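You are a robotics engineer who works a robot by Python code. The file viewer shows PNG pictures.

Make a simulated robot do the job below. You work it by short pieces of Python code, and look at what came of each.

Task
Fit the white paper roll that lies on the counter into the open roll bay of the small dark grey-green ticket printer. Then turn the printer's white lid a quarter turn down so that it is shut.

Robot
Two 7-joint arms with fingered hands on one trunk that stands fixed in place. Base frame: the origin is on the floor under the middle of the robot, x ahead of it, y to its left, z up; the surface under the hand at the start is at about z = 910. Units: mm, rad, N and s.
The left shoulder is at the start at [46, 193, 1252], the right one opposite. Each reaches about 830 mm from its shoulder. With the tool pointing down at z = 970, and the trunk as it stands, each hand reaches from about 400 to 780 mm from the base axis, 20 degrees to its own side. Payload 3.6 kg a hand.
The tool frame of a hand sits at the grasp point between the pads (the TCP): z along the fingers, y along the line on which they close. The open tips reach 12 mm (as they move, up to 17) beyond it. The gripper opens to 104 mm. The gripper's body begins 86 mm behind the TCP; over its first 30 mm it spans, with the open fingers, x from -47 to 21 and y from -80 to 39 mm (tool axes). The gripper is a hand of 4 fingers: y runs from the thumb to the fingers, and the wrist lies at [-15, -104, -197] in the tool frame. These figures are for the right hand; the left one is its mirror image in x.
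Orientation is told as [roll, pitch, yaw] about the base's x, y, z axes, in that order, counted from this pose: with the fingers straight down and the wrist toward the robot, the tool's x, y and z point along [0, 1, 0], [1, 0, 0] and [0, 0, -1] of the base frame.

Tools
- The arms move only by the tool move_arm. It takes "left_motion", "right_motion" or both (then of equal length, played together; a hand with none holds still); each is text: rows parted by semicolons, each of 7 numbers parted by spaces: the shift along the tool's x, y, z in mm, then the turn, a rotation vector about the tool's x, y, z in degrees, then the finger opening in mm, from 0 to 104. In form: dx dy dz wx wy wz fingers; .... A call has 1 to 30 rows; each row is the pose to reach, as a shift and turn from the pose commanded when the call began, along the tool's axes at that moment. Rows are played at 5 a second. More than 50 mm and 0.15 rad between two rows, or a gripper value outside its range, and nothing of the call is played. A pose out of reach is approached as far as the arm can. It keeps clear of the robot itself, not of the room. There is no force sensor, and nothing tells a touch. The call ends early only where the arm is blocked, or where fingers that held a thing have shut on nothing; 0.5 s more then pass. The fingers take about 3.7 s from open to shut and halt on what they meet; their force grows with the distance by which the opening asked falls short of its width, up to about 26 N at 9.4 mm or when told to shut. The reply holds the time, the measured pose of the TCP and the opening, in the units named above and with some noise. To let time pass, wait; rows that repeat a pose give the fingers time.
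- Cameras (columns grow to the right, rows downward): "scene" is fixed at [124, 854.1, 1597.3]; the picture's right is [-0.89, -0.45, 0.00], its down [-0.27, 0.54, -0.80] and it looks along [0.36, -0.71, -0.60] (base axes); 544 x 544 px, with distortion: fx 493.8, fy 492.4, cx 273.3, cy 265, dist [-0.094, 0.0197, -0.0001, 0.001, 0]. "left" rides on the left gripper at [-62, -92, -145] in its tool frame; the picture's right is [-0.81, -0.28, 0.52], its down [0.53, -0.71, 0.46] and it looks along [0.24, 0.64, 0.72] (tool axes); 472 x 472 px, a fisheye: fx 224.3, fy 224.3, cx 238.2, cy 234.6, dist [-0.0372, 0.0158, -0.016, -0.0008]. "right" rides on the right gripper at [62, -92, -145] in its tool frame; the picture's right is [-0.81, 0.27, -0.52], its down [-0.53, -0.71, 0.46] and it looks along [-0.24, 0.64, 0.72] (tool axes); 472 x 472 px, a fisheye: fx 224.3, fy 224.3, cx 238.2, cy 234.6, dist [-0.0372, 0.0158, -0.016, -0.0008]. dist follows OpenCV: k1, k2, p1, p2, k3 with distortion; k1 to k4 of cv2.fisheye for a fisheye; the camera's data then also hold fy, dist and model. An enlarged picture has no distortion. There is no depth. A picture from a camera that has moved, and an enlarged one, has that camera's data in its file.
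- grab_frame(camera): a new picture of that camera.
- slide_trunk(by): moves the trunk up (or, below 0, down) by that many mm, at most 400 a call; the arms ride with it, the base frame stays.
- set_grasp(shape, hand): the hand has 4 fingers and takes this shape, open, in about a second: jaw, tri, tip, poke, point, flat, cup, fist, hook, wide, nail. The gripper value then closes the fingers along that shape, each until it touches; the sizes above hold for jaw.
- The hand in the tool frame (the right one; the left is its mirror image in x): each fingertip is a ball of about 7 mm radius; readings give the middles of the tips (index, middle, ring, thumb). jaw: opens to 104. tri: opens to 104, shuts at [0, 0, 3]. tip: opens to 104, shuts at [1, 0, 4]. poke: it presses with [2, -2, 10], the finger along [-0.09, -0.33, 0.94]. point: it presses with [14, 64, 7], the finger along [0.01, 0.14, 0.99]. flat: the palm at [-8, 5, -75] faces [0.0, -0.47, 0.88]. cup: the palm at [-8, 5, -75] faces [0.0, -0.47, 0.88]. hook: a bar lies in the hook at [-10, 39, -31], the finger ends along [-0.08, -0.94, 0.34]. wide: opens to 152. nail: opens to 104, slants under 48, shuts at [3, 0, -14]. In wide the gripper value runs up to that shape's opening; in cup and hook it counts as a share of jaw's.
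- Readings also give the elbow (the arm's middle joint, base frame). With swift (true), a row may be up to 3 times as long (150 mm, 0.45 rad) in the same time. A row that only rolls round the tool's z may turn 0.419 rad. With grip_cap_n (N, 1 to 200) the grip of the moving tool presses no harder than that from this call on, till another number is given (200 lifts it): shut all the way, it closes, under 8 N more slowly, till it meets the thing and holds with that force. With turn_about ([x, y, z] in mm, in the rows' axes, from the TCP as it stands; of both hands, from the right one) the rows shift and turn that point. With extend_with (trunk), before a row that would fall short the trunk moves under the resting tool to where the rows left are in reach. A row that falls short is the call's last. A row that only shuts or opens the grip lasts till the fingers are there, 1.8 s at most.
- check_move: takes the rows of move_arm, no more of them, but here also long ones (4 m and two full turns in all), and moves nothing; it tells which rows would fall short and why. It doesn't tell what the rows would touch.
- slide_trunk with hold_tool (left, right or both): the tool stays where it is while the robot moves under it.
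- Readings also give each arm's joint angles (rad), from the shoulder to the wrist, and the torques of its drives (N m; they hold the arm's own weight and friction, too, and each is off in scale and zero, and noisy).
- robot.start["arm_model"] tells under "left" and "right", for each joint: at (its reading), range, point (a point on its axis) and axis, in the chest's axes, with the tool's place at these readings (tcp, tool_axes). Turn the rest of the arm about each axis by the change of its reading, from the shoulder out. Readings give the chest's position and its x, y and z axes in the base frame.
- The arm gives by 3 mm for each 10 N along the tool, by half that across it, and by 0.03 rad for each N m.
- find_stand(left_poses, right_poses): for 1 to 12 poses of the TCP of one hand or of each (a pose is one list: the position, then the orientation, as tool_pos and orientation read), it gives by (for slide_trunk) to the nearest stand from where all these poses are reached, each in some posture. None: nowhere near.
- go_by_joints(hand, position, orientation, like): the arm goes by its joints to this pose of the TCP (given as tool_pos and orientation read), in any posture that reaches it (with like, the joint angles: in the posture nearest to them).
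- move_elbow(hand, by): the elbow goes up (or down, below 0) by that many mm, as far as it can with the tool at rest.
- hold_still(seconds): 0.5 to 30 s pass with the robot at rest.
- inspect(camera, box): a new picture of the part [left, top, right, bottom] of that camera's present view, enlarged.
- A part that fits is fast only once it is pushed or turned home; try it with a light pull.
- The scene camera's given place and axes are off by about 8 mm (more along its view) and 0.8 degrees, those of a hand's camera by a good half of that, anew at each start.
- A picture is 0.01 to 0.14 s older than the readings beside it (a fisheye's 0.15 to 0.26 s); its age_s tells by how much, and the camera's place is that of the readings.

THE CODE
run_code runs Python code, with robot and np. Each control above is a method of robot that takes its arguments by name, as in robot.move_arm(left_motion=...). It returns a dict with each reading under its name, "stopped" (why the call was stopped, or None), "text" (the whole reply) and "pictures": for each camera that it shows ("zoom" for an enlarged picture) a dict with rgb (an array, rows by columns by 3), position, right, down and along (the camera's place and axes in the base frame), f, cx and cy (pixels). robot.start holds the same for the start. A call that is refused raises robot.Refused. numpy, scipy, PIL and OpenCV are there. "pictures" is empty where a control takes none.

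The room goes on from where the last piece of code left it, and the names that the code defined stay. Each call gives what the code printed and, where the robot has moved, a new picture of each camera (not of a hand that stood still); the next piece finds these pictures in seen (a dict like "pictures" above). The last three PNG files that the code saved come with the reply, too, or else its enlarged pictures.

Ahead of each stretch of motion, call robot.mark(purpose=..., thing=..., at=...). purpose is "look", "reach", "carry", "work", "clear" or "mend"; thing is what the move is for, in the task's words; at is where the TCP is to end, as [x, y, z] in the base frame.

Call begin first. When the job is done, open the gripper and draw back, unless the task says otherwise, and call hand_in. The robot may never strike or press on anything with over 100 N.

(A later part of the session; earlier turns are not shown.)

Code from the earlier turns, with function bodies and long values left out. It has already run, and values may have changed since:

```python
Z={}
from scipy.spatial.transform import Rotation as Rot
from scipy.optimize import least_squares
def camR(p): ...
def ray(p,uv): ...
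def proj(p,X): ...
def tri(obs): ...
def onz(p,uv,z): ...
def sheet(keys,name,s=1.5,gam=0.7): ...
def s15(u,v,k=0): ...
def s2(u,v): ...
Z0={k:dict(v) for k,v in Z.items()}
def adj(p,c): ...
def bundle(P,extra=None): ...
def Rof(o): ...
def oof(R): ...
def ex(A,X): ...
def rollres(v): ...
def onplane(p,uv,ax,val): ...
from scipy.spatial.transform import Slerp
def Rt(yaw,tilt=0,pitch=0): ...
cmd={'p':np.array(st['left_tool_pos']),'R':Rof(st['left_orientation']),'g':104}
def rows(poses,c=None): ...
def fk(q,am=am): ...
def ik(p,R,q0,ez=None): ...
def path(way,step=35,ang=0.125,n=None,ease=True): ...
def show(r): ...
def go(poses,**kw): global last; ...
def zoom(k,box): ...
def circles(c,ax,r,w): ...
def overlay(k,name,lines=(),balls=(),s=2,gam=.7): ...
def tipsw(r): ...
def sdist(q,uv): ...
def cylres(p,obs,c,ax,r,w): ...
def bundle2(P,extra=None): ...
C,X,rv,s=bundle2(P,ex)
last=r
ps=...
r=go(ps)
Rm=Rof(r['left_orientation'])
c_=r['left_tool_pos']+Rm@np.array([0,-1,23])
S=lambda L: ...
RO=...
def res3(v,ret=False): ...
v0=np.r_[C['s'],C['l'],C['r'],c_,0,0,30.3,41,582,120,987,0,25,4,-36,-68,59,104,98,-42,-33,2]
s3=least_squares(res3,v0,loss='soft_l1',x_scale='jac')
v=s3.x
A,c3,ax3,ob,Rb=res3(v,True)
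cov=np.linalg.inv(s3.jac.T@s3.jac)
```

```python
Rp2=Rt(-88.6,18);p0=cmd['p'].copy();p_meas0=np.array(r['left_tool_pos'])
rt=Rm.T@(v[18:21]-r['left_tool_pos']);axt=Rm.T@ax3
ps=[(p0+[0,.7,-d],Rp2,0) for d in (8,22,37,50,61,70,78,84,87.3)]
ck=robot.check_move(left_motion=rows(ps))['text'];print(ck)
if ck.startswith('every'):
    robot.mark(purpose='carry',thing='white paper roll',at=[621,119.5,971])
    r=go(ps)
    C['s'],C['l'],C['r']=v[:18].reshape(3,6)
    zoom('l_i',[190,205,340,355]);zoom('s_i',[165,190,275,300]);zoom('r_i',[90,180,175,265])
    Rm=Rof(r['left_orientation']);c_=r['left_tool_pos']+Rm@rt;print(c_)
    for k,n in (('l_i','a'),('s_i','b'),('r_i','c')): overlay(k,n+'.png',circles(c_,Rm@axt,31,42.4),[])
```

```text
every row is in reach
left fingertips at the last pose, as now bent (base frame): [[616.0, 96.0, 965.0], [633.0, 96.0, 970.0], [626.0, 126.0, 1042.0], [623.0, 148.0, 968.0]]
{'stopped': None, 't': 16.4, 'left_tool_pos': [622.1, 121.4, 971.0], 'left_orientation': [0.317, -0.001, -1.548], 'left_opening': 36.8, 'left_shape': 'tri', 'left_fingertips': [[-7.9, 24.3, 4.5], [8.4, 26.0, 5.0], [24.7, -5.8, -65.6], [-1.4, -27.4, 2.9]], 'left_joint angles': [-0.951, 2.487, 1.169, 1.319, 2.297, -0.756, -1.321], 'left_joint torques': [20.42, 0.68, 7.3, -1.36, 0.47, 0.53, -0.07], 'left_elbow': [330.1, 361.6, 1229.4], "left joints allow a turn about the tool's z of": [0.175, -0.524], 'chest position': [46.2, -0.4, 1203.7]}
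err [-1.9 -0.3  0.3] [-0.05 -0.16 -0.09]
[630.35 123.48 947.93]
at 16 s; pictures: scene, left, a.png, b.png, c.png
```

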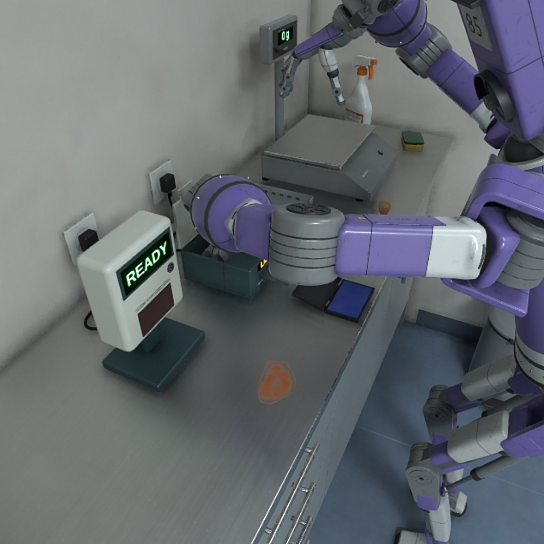

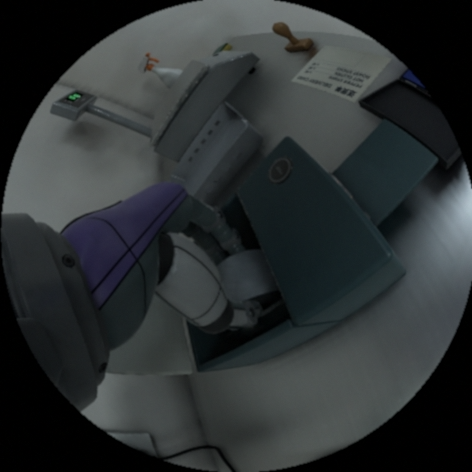

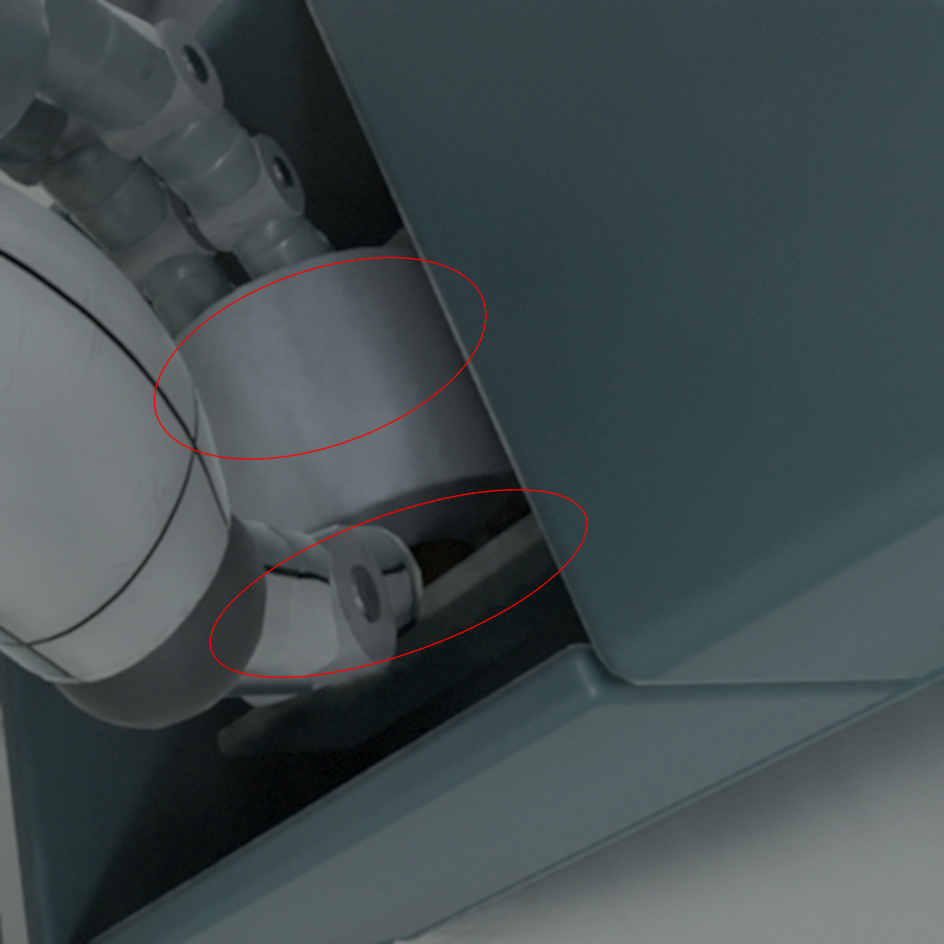

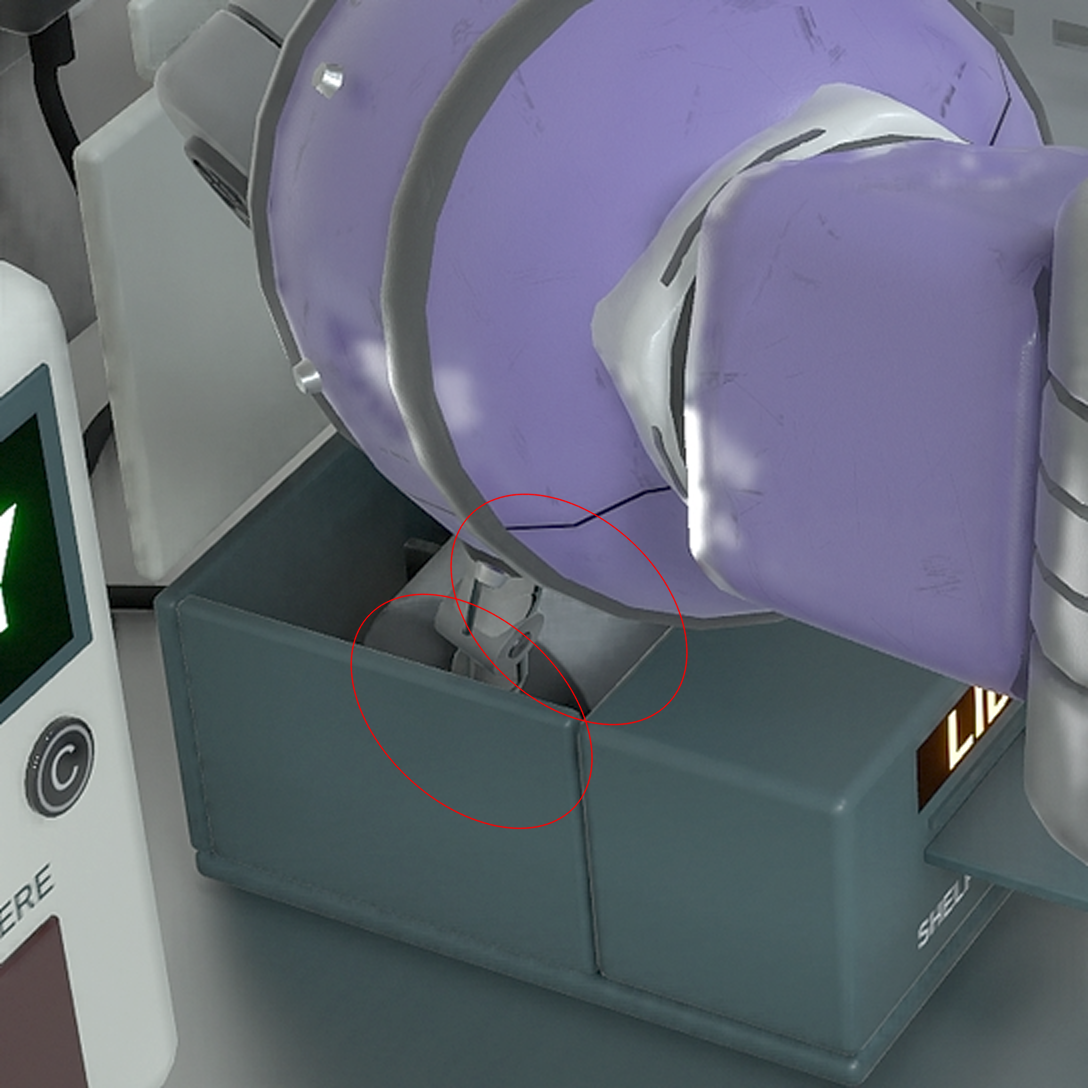

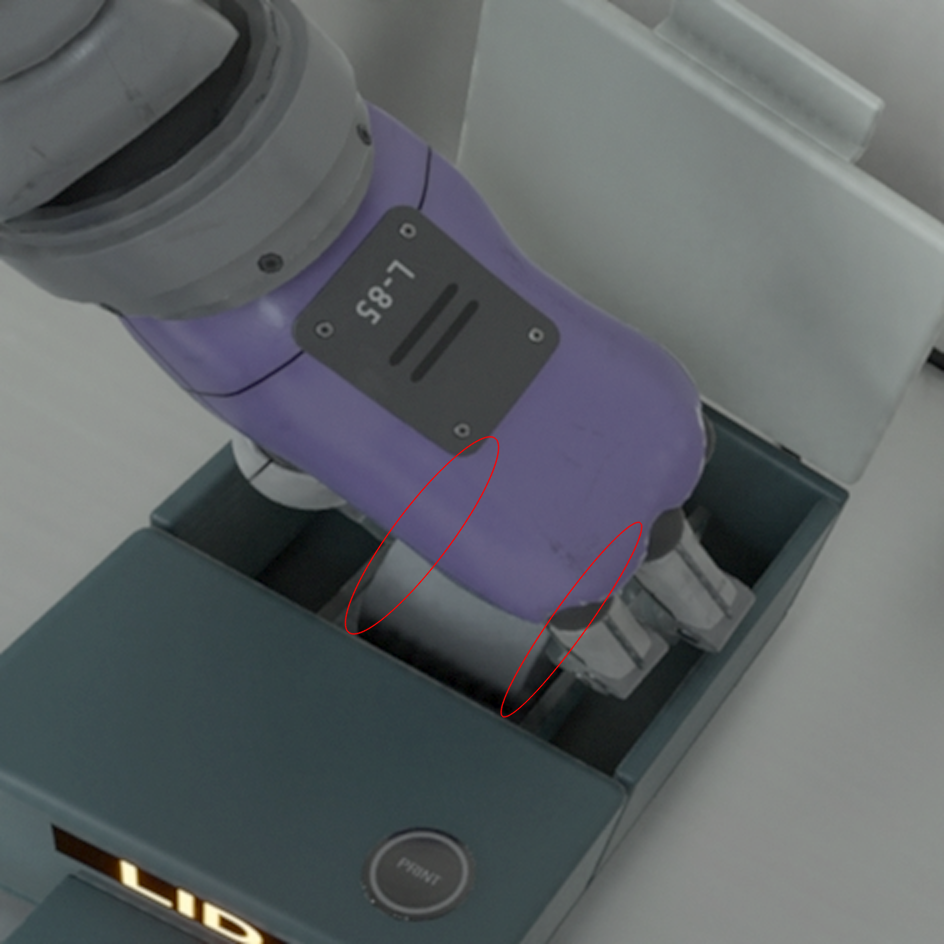

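```python
for nm,uv,yy in [('bot out',(137,718),181.5),('bot in',(157,727),181.5),('top out',(75,298),181.5),('top in',(93,305),181.5),('body',(158,750),181.5),('tab out',(128,153),146.3),('tab in',(143,158),146.3),('tab low',(134,214),146.3)]:
    print(nm,onplane(Z['s_o'],s2(*uv),1,yy))
print(tri([('s_o',s2(135,152)),('r_o',s2(684,25))]))
for uv in [(882,103),(858,163)]: print(onplane(Z['r_i'],s2(*uv),1,98))
print(onplane(Z['r_i'],s2(855,483),1,62.7))
for tl in (8,12,18,24):
  for yw in (-90,-84):
    R_=Rt(yw,tl)
    print(tl,yw,robot.check_move(left_motion=rows([([624,121,1030],Rp2,50),([660,122,1125],R_,70),([720,122,1125],R_,70),([718,122,1090],R_,70),([670,122,1085],R_,70),([620,122,1050],R_,70),([603,122,1003],R_,70)]))['text'].split('\n')[0])
```

```text
bot out [686.92 181.5  992.87]
bot in [681.86 181.5  992.04]
top out [ 686.2   181.5  1096.79]
top in [ 681.88  181.5  1096.25]
body [682.54 181.5  985.77]
tab out [ 695.94  146.3  1110.16]
tab in [ 692.26  146.3  1109.86]
tab low [ 696.66  146.3  1095.72]
(array([ 695.26,  146.27, 1111.76]), array([1.47, 1.47]))
[ 703.64   98.   1106.69]
[ 705.12   98.   1082.98]
[700.47  62.7  971.32]
8 -90 left hand would fall short: row 2, 3, 4, 5, 6 (row 2: joint 2 at its end (1 is at the shoulder); short by 61.0 mm and 0.105 rad; another posture of the arm reaches the last pose; with extend_with the robot looks for a place from which the rows are in reach)
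8 -84 left hand would fall short: row 2, 3, 4, 5, 6 (row 2: joint 2 at its end (1 is at the shoulder); short by 54.0 mm and 0.105 rad; another posture of the arm reaches the last pose; with extend_with the robot looks for a place from which the rows are in reach)
12 -90 left hand would fall short: row 2, 3, 4, 5, 6 (row 2: joint 2 at its end (1 is at the shoulder); short by 51.0 mm and 0.052 rad; another posture of the arm reaches the last pose; with extend_with the robot looks for a place from which the rows are in reach)
12 -84 left hand would fall short: row 2, 3, 4, 5, 6 (row 2: joint 2 at its end (1 is at the shoulder); short by 44.0 mm and 0.07 rad; another posture of the arm reaches the last pose; with extend_with the robot looks for a place from which the rows are in reach)
18 -90 left hand would fall short: row 2, 3, 4, 5 (row 2: joint 2 at its end (1 is at the shoulder); short by 29.0 mm and 0.017 rad; another posture of the arm reaches the last pose; with extend_with the robot looks for a place from which the rows are in reach)
18 -84 left hand would fall short: row 2, 3, 4, 5 (row 2: joint 2 at its end (1 is at the shoulder); short by 18.0 mm and 0.017 rad; another posture of the arm reaches the last pose; with extend_with the robot looks for a place from which the rows are in reach)
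24 -90 left hand would fall short: row 3, 4 (row 3: joint 2 at its end (1 is at the shoulder); short by 57.0 mm and 0.0 rad; another posture of the arm reaches the last pose; with extend_with the robot looks for a place from which the rows are in reach)
24 -84 left hand would fall short: row 3, 4 (row 3: joint 2 at its end (1 is at the shoulder); short by 50.0 mm and 0.0 rad; another posture of the arm reaches the last pose; with extend_with the robot looks for a place from which the rows are in reach)
at 16 s; pictures: scene
```

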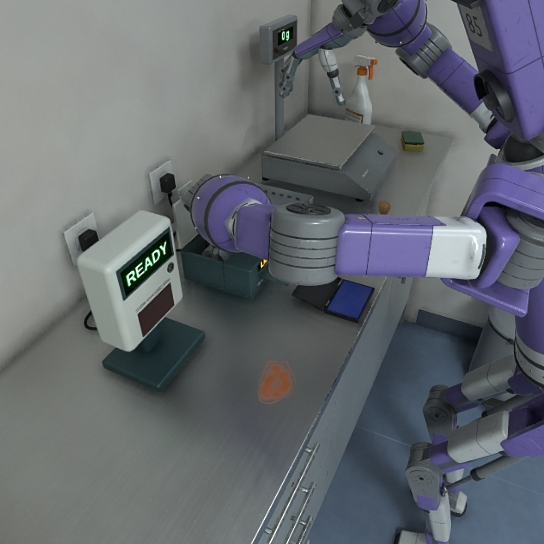

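```python
off=np.array([-2.3,-1.0,.3])  # measured minus commanded
H=np.array([685.,988.]);ib=np.array([-9,51.5,4.])
def ballpos(th,rad=115,o=19,y=114):
    t=np.radians(th);return np.array([H[0]-rad*np.sin(t)+o*np.cos(t),y,H[1]+rad*np.cos(t)+o*np.sin(t)])
CH=np.array(last['chest axes']).T;CP=np.array(last['chest position'])
for yw,pt in ((-15,8),(-25,0),(-25,6),(-25,10),(-32,6)):
    Rl=Rt(yw,0,-pt);q=np.array(last['left_joint angles']);print(yw,pt,Rl[:,2])
    for b in (np.array([713,114,1130]),ballpos(0,o=26),ballpos(30),ballpos(60),ballpos(90)):
        q,e=ik(b-Rl@ib,Rl,q,1240);pts=fk(q)[2];print('  ',q,round(e,1),pts[3].round(),pts[5].round())
```

```text
-15 8 [ 0.13 -0.04 -0.99]
   [-0.96  2.48  1.69  1.43  1.26 -1.12  0.57] 0.0 [ 324.  361. 1240.] [ 543.  184. 1308.]
   [-0.95  2.46  1.58  1.47  1.26 -1.03  0.63] 0.0 [ 320.  367. 1240.] [ 541.  184. 1281.]
   [-0.92  2.3   1.56  1.81  1.18 -1.1   0.82] 0.0 [ 290.  405. 1240.] [ 474.  184. 1275.]
   [-0.88  2.2   1.43  2.04  1.08 -1.06  1.01] 0.0 [ 267.  427. 1240.] [ 425.  184. 1240.]
   [-0.84  2.18  1.21  2.16  0.89 -0.96  1.21] 0.0 [ 261.  432. 1240.] [ 400.  184. 1185.]
-25 0 [ 0.  0. -1.]
   [-0.87  2.56  1.58  1.18  1.6  -1.14  0.19] 3.7 [ 331.  340. 1264.] [ 578.  204. 1330.]
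   [-0.97  2.55  1.67  1.21  1.5  -1.16  0.2 ] 0.0 [ 335.  343. 1240.] [ 580.  202. 1304.]
   [-0.94  2.36  1.64  1.6   1.45 -1.17  0.43] 0.0 [ 302.  391. 1240.] [ 513.  202. 1298.]
   [-0.9   2.24  1.51  1.86  1.39 -1.08  0.6 ] 0.0 [ 275.  420. 1240.] [ 464.  202. 1263.]
   [-0.86  2.19  1.29  2.    1.26 -0.93  0.74] 0.0 [ 263.  430. 1240.] [ 439.  202. 1208.]
-25 6 [ 0.09 -0.04 -0.99]
   [-0.97  2.49  1.71  1.3   1.46 -1.09  0.25] 0.0 [ 326.  358. 1240.] [ 564.  210. 1314.]
   [-0.95  2.46  1.59  1.34  1.48 -1.    0.28] 0.0 [ 322.  365. 1240.] [ 562.  210. 1287.]
   [-0.92  2.29  1.57  1.71  1.38 -1.02  0.5 ] 0.0 [ 287.  408. 1240.] [ 494.  210. 1281.]
   [-0.87  2.17  1.43  1.95  1.28 -0.95  0.68] 0.0 [ 260.  433. 1240.] [ 445.  210. 1246.]
   [-0.83  2.14  1.2   2.07  1.09 -0.82  0.87] 0.0 [ 251.  440. 1240.] [ 421.  210. 1191.]
-25 10 [ 0.16 -0.07 -0.98]
   [-0.95  2.44  1.65  1.38  1.44 -0.98  0.3 ] 0.0 [ 317.  372. 1240.] [ 552.  215. 1301.]
   [-0.94  2.42  1.54  1.42  1.45 -0.89  0.34] 0.0 [ 313.  378. 1240.] [ 550.  215. 1274.]
   [-0.91  2.25  1.51  1.77  1.32 -0.92  0.56] 0.0 [ 278.  417. 1240.] [ 483.  215. 1268.]
   [-0.85  2.14  1.37  2.    1.18 -0.86  0.76] 0.0 [ 251.  440. 1240.] [ 434.  215. 1233.]
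   [-0.81  2.12  1.14  2.11  0.96 -0.75  0.97] 0.0 [ 244.  445. 1240.] [ 409.  215. 1178.]
-32 6 [ 0.09 -0.06 -0.99]
   [-0.97  2.5   1.71  1.21  1.59 -1.08  0.02] 0.0 [ 328.  356. 1240.] [ 576.  228. 1314.]
   [-0.95  2.47  1.58  1.26  1.63 -0.98  0.05] 0.0 [ 323.  363. 1240.] [ 574.  228. 1287.]
   [-0.92  2.28  1.56  1.64  1.52 -0.97  0.28] 0.0 [ 286.  409. 1240.] [ 507.  228. 1281.]
   [-0.87  2.16  1.41  1.89  1.42 -0.88  0.45] 0.0 [ 257.  435. 1240.] [ 458.  228. 1246.]
   [-0.82  2.13  1.19  2.01  1.25 -0.72  0.62] 0.0 [ 246.  443. 1240.] [ 433.  228. 1191.]
at 16 s; pictures: none, as the robot has not moved
```

```python
Rl=Rt(-25,0,-7)
T=lambda b:np.array(b,float)-Rl@ib-off
pb=cmd['p']+[0,-.5,-1.5]
rel=[(pb,Rp2,0),(pb,Rp2,50)]
save=dict(cmd);cmd.update(p=pb,g=50)
Rmid=Slerp([0,1],Rot.from_matrix([Rp2,Rl]))(.5).as_matrix()
up=[(pb+[0,0,d],Rp2,50) for d in (8,24,46)]
cmd.update(p=up[-1][0])
up2=path([([615,134,1098],Rmid,62),(T([676,114,1134]),Rl,90)],step=30,ang=.13,ease=False)
cmd.update(save)
rest=[(T([700,114,1134]),Rl,90),(T([713,114,1125]),Rl,90),(T([713,114,1103]),Rl,90)]+[(T(ballpos(t)),Rl,90) for t in (20,45,70,90)]
for p,R,g in up2:
    h=g/2+7;pts=np.array([[-9,h,4],[9,h,4],[9,h+8,-18],[9,max(h+8,45),-35],[0,-h,3],[35,30,-40]])@R.T+p+off
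    d=np.hypot(np.maximum(682-pts[:,0],0),np.maximum(pts[:,2]-1112,0))-8;print(p.round(),round(g),d.min().round())
ck=robot.check_move(left_motion=rows(rel+up+up2+rest))['text'];print(ck)
if ck.startswith('every'):
    robot.mark(purpose='clear',thing='white paper roll',at=(up[-1][0]+off).round(1).tolist())
    r=go(rel+up)
    zoom('l_u',[200,205,350,355]);zoom('r_u',[90,180,175,265])
    overlay('l_u','a.png',gam=.55);overlay('r_u','b.png',gam=.55)
```

```text
[ 620.  124. 1038.] 53 31.0
[ 617.  127. 1059.] 55 29.0
[ 616.  130. 1077.] 58 31.0
[ 615.  133. 1092.] 61 35.0
[ 615.  135. 1103.] 65 30.0
[ 618.  138. 1113.] 71 23.0
[ 622.  140. 1121.] 78 16.0
[ 628.  143. 1128.] 84 13.0
[ 635.  145. 1131.] 90 14.0
every row is in reach
left fingertips at the last pose, as now bent (base frame): [[547.0, 126.0, 1004.0], [555.0, 142.0, 1004.0], [526.0, 172.0, 1069.0], [503.0, 155.0, 998.0]]
{'stopped': None, 't': 18.6, 'left_tool_pos': [620.1, 118.7, 1017.2], 'left_orientation': [0.317, -0.001, -1.548], 'left_opening': 50.6, 'left_shape': 'tri', 'left_fingertips': [[-8.6, 32.0, 3.6], [8.5, 32.2, 4.3], [24.2, -7.0, -54.9], [-0.3, -33.7, 2.9]], 'left_joint angles': [-0.866, 2.48, 1.18, 1.332, 2.304, -0.824, -1.271], 'left_joint torques': [20.07, 1.01, 6.94, -1.62, 0.36, 0.61, -0.04], 'left_elbow': [322.4, 362.9, 1251.4], "left joints allow a turn about the tool's z of": [0.175, -0.524], 'chest position': [46.2, -0.5, 1203.7]}
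err [-3.9 -2.5  2. ] [-0.05 -0.16 -0.09]
at 19 s; pictures: scene, left, a.png, b.png
```

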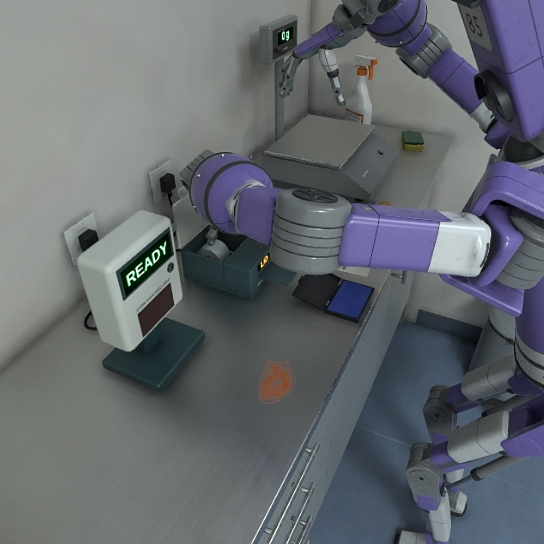

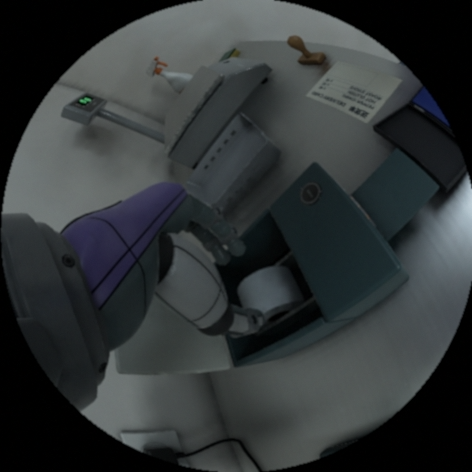

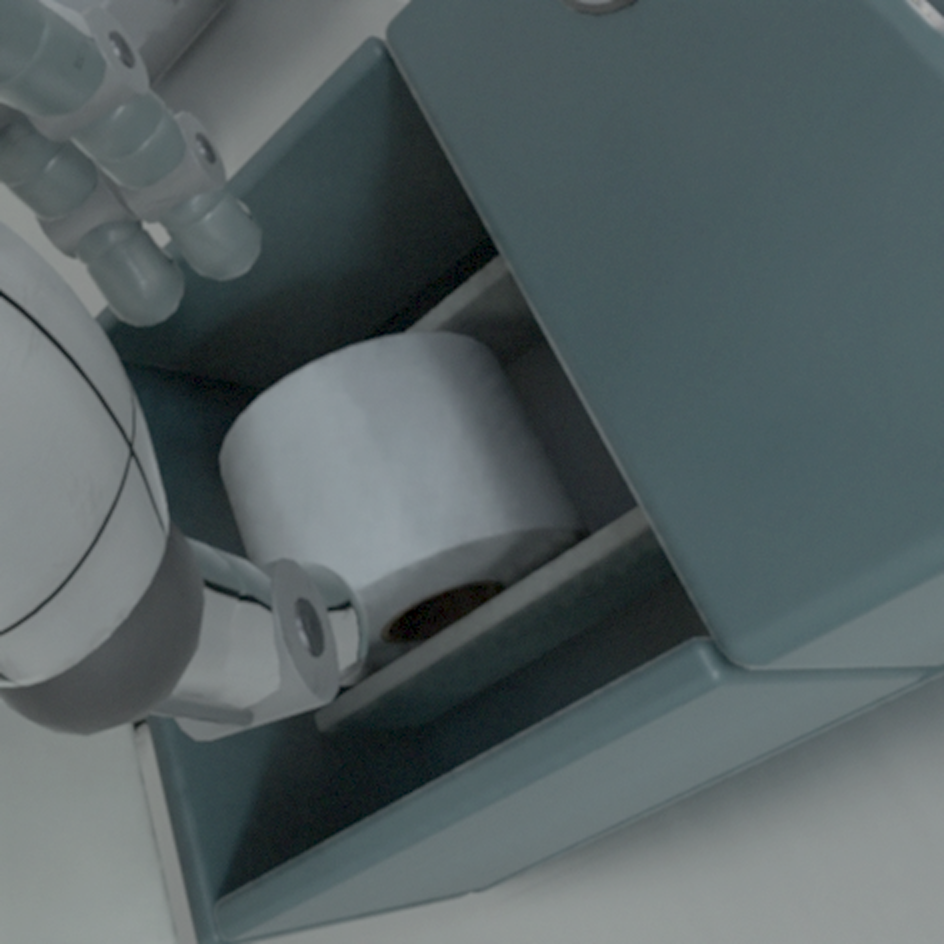

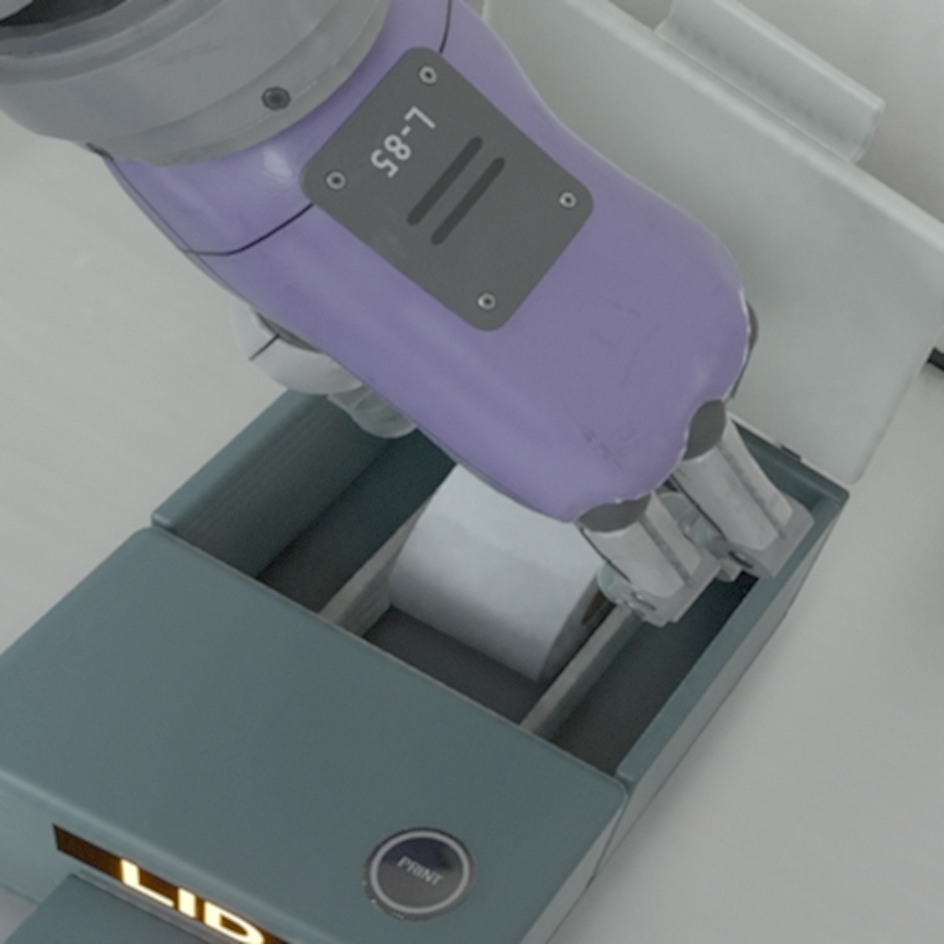

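```python
ps=up2+[(T([699,114,1134]),Rl,90),(T([713,114,1128]),Rl,90),(T([715,114,1114]),Rl,90),(T([713,114,1102]),Rl,90)]
ck=robot.check_move(left_motion=rows(ps))['text'];print(ck)
if ck.startswith('every'):
    robot.mark(purpose='reach',thing="printer's white lid",at=(ps[-1][0]+off).round(1).tolist())
    r=go(ps);print(tipsw(r))
    zoom('l_l',[175,185,345,355]);zoom('s_l',[140,150,260,270]);zoom('r_l',[100,150,200,250])
    for k,n in (('l_l','a'),('s_l','b'),('r_l','c')): overlay(k,n+'.png',[],tipsw(r)[[0,1,3]])
```

```text
every row is in reach
left fingertips at the last pose, as now bent (base frame): [[696.0, 123.0, 1100.0], [703.0, 137.0, 1100.0], [669.0, 172.0, 1154.0], [640.0, 158.0, 1093.0]]
{'stopped': None, 't': 21.5, 'left_tool_pos': [669.1, 143.9, 1100.0], 'left_orientation': [0.001, -0.126, -0.44], 'left_opening': 91.3, 'left_shape': 'tri', 'left_fingertips': [[-9.4, 52.8, 3.2], [7.9, 51.5, 3.8], [24.2, -7.0, -54.9], [-0.2, -52.7, 2.7]], 'left_joint angles': [-0.637, 2.52, 1.044, 1.358, 1.819, -0.688, 0.26], 'left_joint torques': [20.66, 1.06, 6.62, -2.46, -0.06, 1.0, 0.03], 'left_elbow': [306.2, 353.8, 1308.1], "left joints allow a turn about the tool's z of": [0.524, -0.698], 'chest position': [46.2, -0.3, 1203.7]}
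err [-3.23 -1.07  0.61] [-0.04 -0.22 -0.2 ]
[[ 712.85  112.92 1103.45]
 [ 719.12  129.09 1102.71]
 [ 666.86  171.64 1153.61]
 [ 622.02  165.85 1090.7 ]]
at 22 s; pictures: scene, left, a.png, b.png, c.png
```

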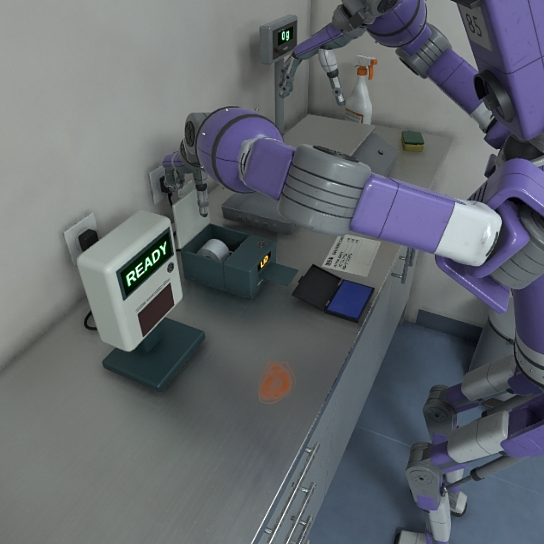

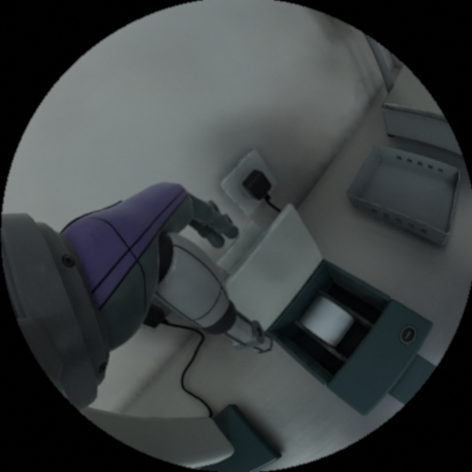

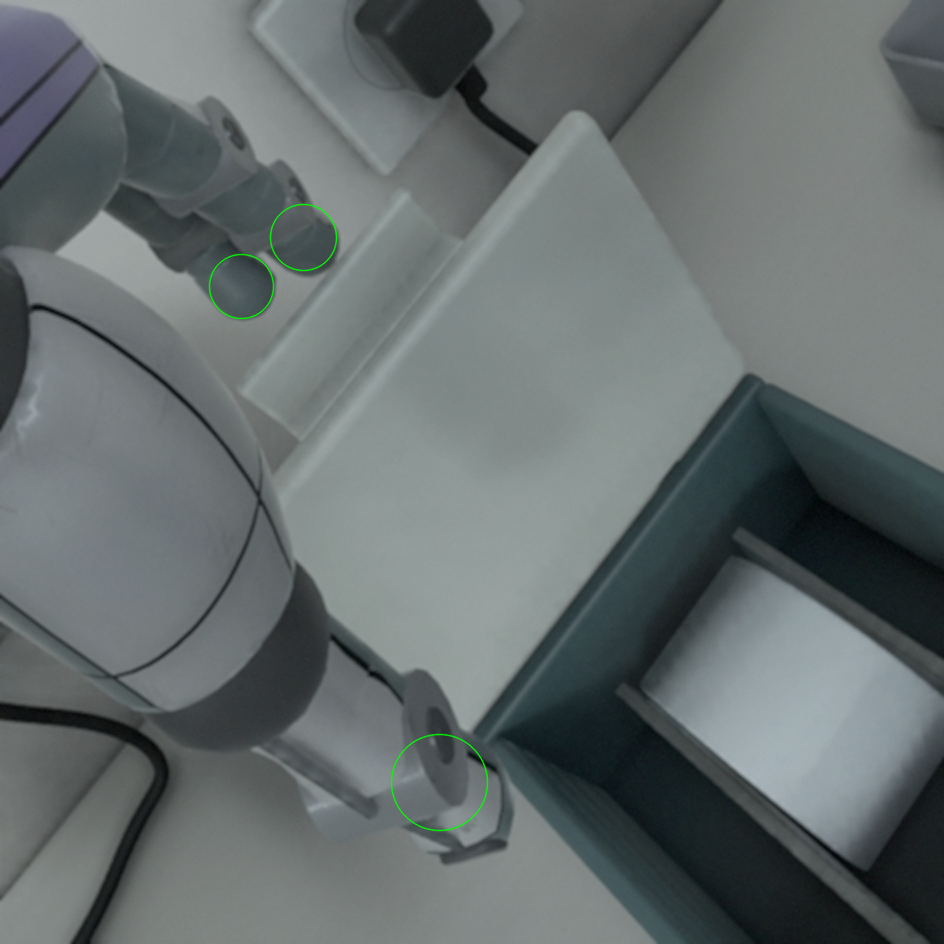

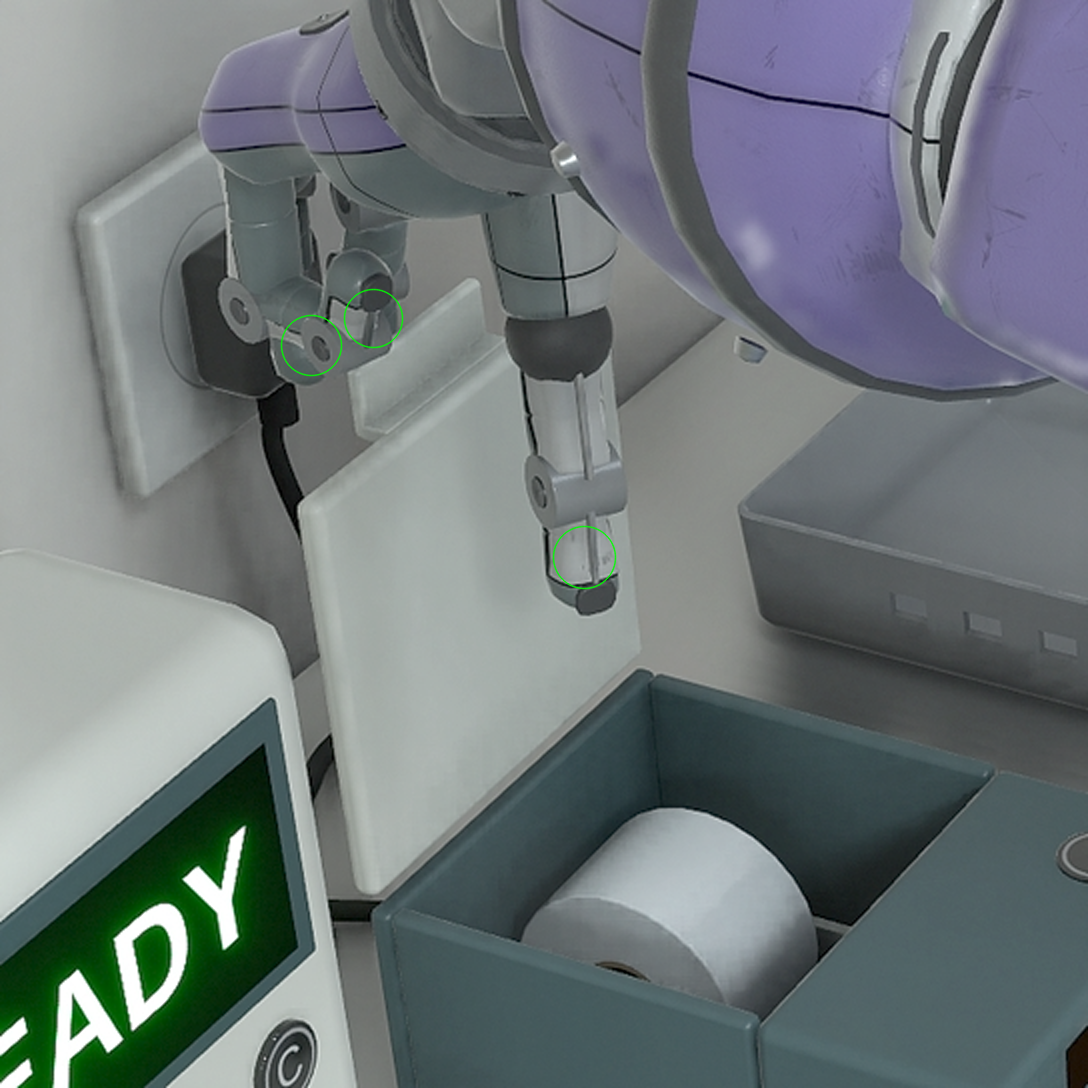

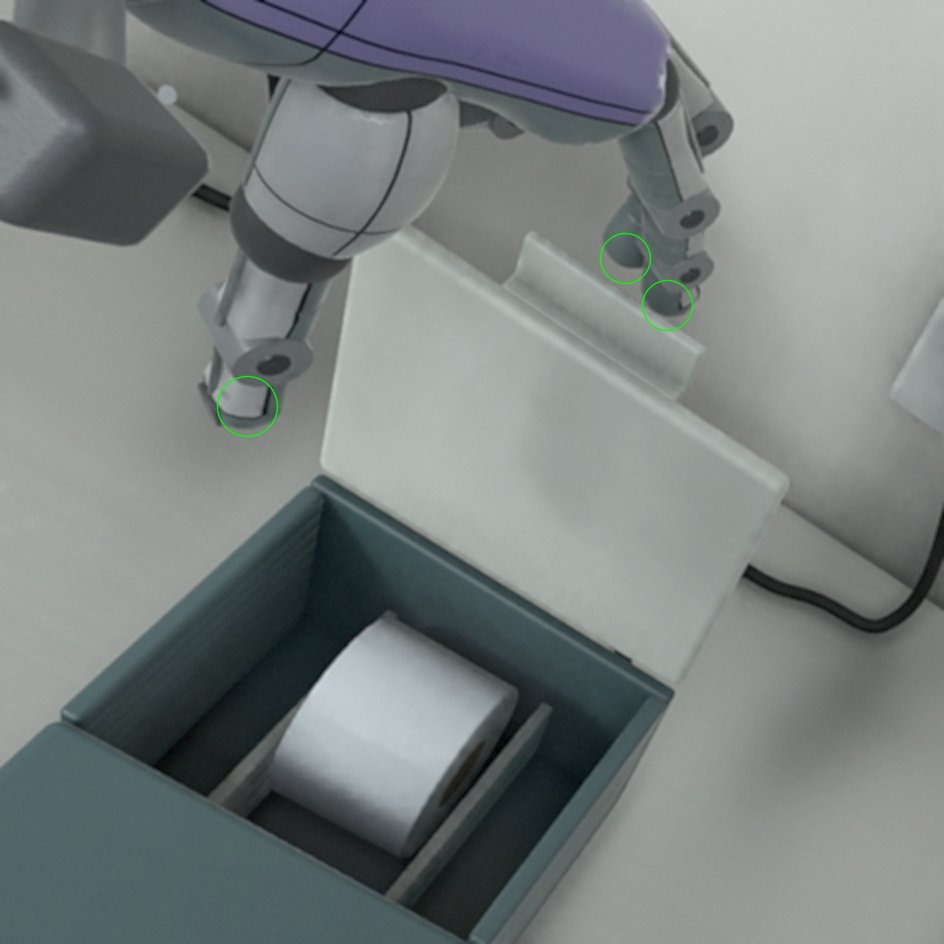

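```python
print(tri([('l_l',s2(402,192)),('s_l',s2(473,281)),('r_l',s2(703,350))]),tri([('l_l',s2(243,391)),('s_l',s2(352,373)),('r_l',s2(530,234))]))
ps=[(T(ballpos(t,rad=114)),Rl,90) for t in (0,5,12,20,28,36,44,52,60,67,74,80,85,88,90)]
ck=robot.check_move(left_motion=rows(ps))['text'];print(ck)
if ck.startswith('every'):
    robot.mark(purpose='work',thing="printer's white lid",at=(ps[-1][0]+off).round(1).tolist())
    r=go(ps);print(tipsw(r))
    zoom('l_c',[175,155,345,325]);zoom('s_c',[170,195,290,315]);zoom('r_c',[80,190,175,285])
    for k,n in (('l_c','a'),('s_c','b'),('r_c','c')): overlay(k,n+'.png',[],tipsw(r)[[0,1,3]])
```

```text
(array([ 696.11,   96.02, 1109.2 ]), array([3.17, 0.42, 3.59])) (array([ 695.66,  145.18, 1108.77]), array([3.95, 0.16, 3.92]))
every row is in reach
left fingertips at the last pose, as now bent (base frame): [[572.0, 114.0, 1007.0], [579.0, 129.0, 1007.0], [527.0, 173.0, 1058.0], [481.0, 166.0, 995.0]]
{'stopped': None, 't': 24.9, 'left_tool_pos': [529.1, 143.1, 1006.7], 'left_orientation': [0.002, -0.136, -0.443], 'left_opening': 90.7, 'left_shape': 'tri', 'left_fingertips': [[-9.4, 52.8, 3.2], [9.1, 52.5, 3.2], [24.2, -7.0, -54.9], [-0.2, -52.7, 2.7]], 'left_joint angles': [-0.552, 2.234, 0.84, 2.08, 1.033, -0.616, 1.047], 'left_joint torques': [11.28, 2.08, 5.11, -0.63, -0.05, -0.04, -0.03], 'left_elbow': [252.8, 428.8, 1295.5], "left joints allow a turn about the tool's z of": [0.175, -1.396], 'chest position': [45.2, 0.4, 1204.2]}
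err [-1.23 -1.87  2.31] [-0.23 -0.77 -0.37]
[[ 572.73  112.   1010.67]
 [ 580.39  128.85 1010.67]
 [ 526.43  171.03 1060.19]
 [ 482.17  165.15  996.88]]
at 25 s; pictures: scene, left, a.png, b.png, c.png
```

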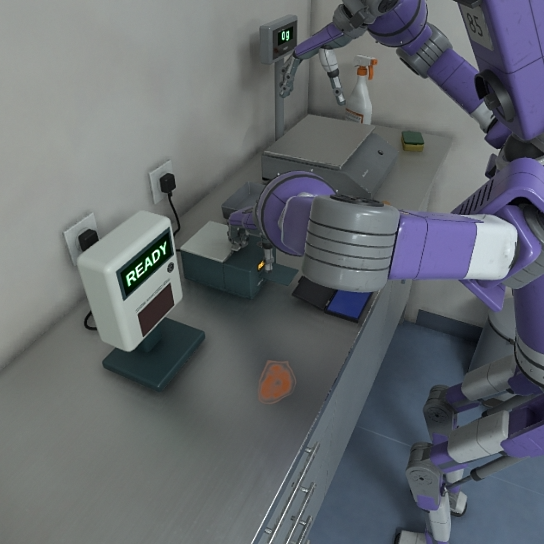

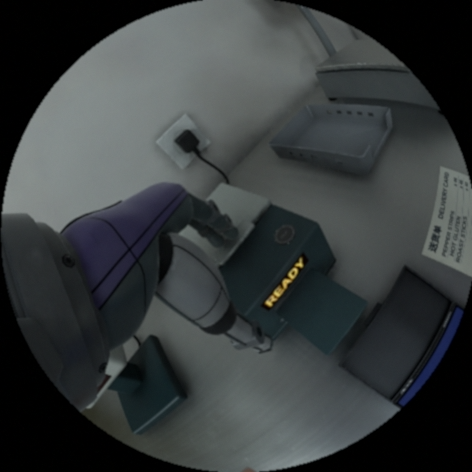

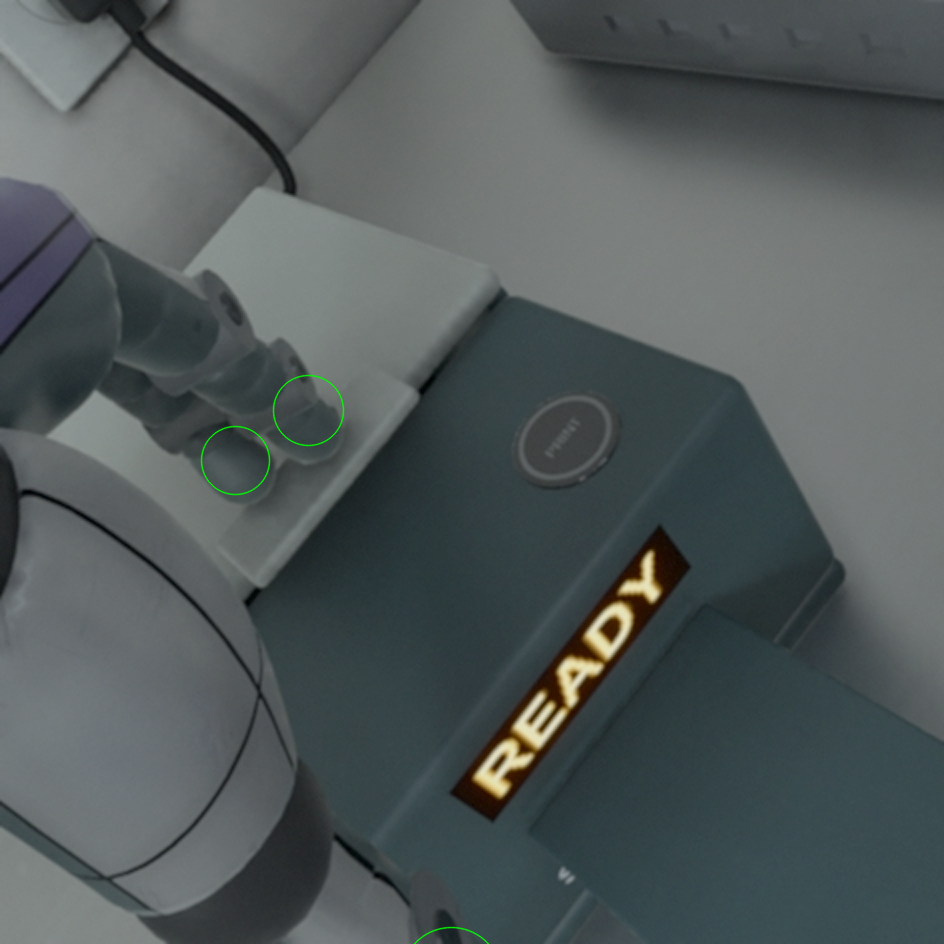

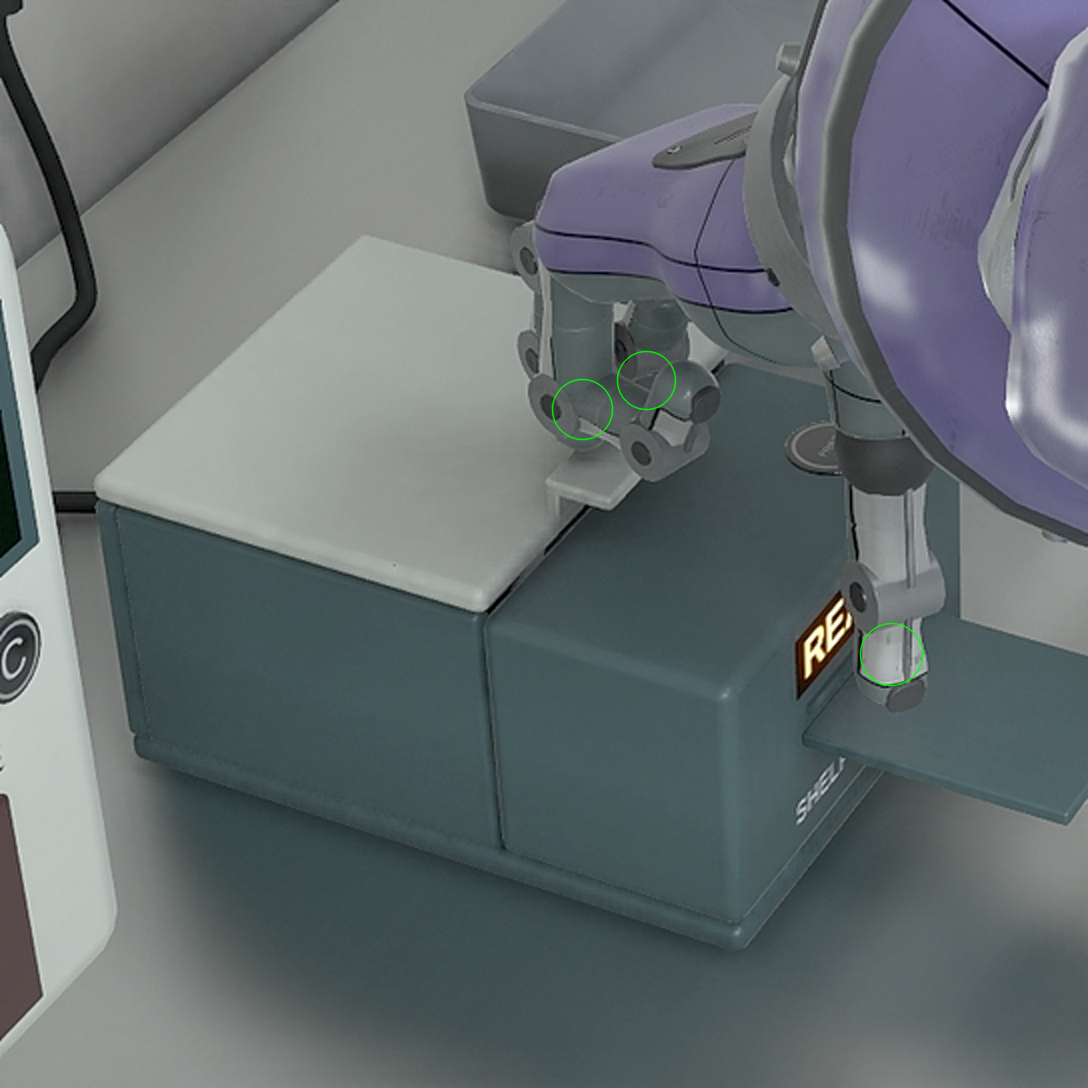

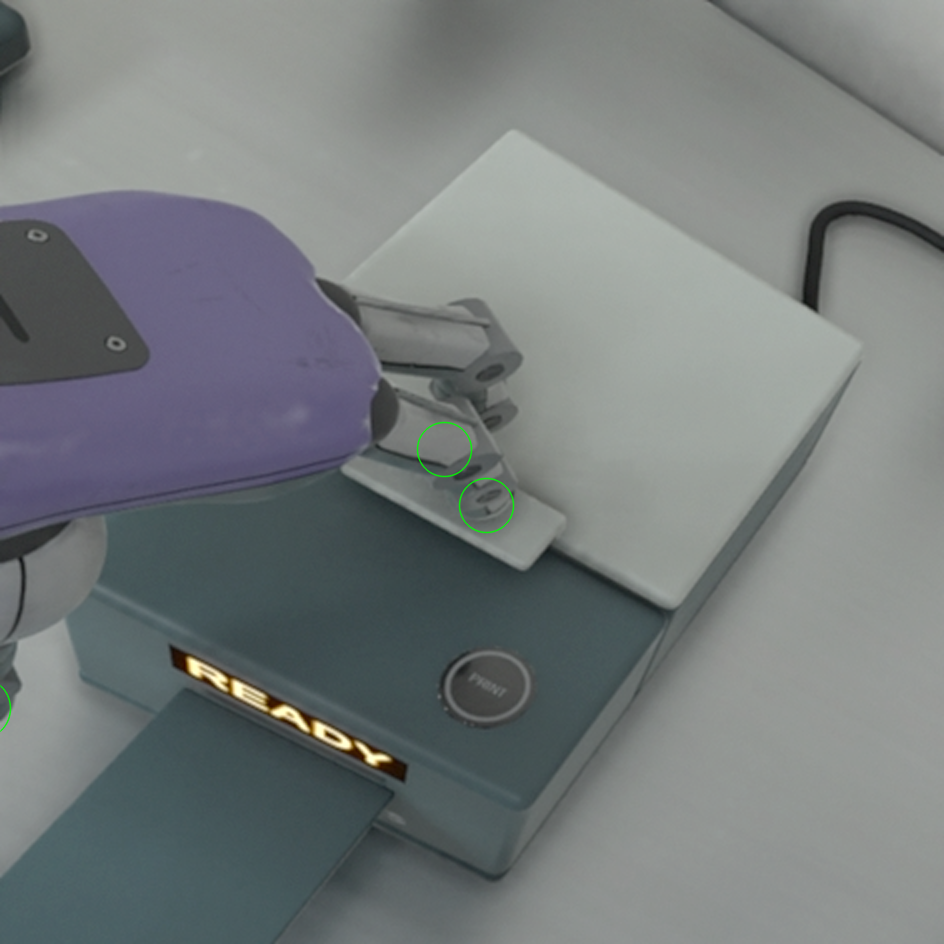

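```python
p0=cmd['p'].copy()
ps=path([(p0+[-3,2,30],Rl,96),(p0+[-60,60,125],Rl,104)],step=28)
ck=robot.check_move(left_motion=rows(ps))['text'];print(ck)
if ck.startswith('every'):
    robot.mark(purpose='clear',thing="printer's white lid",at=(ps[-1][0]+off).round(1).tolist())
    r=go(ps)
    zoom('s_e',[170,195,290,315]);zoom('r_e',[80,190,175,285])
    overlay('s_e','a.png');overlay('r_e','b.png')
```

```text
every row is in reach
left fingertips at the last pose, as now bent (base frame): [[512.0, 174.0, 1132.0], [519.0, 190.0, 1133.0], [467.0, 233.0, 1183.0], [421.0, 227.0, 1120.0]]
{'stopped': None, 't': 26.7, 'left_tool_pos': [468.0, 205.3, 1128.6], 'left_orientation': [0.004, -0.128, -0.44], 'left_opening': 98.3, 'left_shape': 'tri', 'left_fingertips': [[-8.5, 56.5, 2.9], [9.2, 59.1, 3.4], [24.2, -7.0, -54.9], [0.3, -58.7, 2.4]], 'left_joint angles': [-0.113, 1.939, 0.84, 2.199, 1.576, -0.89, 0.565], 'left_joint torques': [10.82, 5.2, 6.57, -2.59, -0.19, 0.77, -0.12], 'left_elbow': [151.5, 475.8, 1297.8], "left joints allow a turn about the tool's z of": [2.967, -2.443], 'chest position': [45.1, 0.1, 1204.8]}
err [-2.33  0.33 -0.79] [ 0.06 -0.4  -0.18]
at 27 s; pictures: scene, left, a.png, b.png
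```

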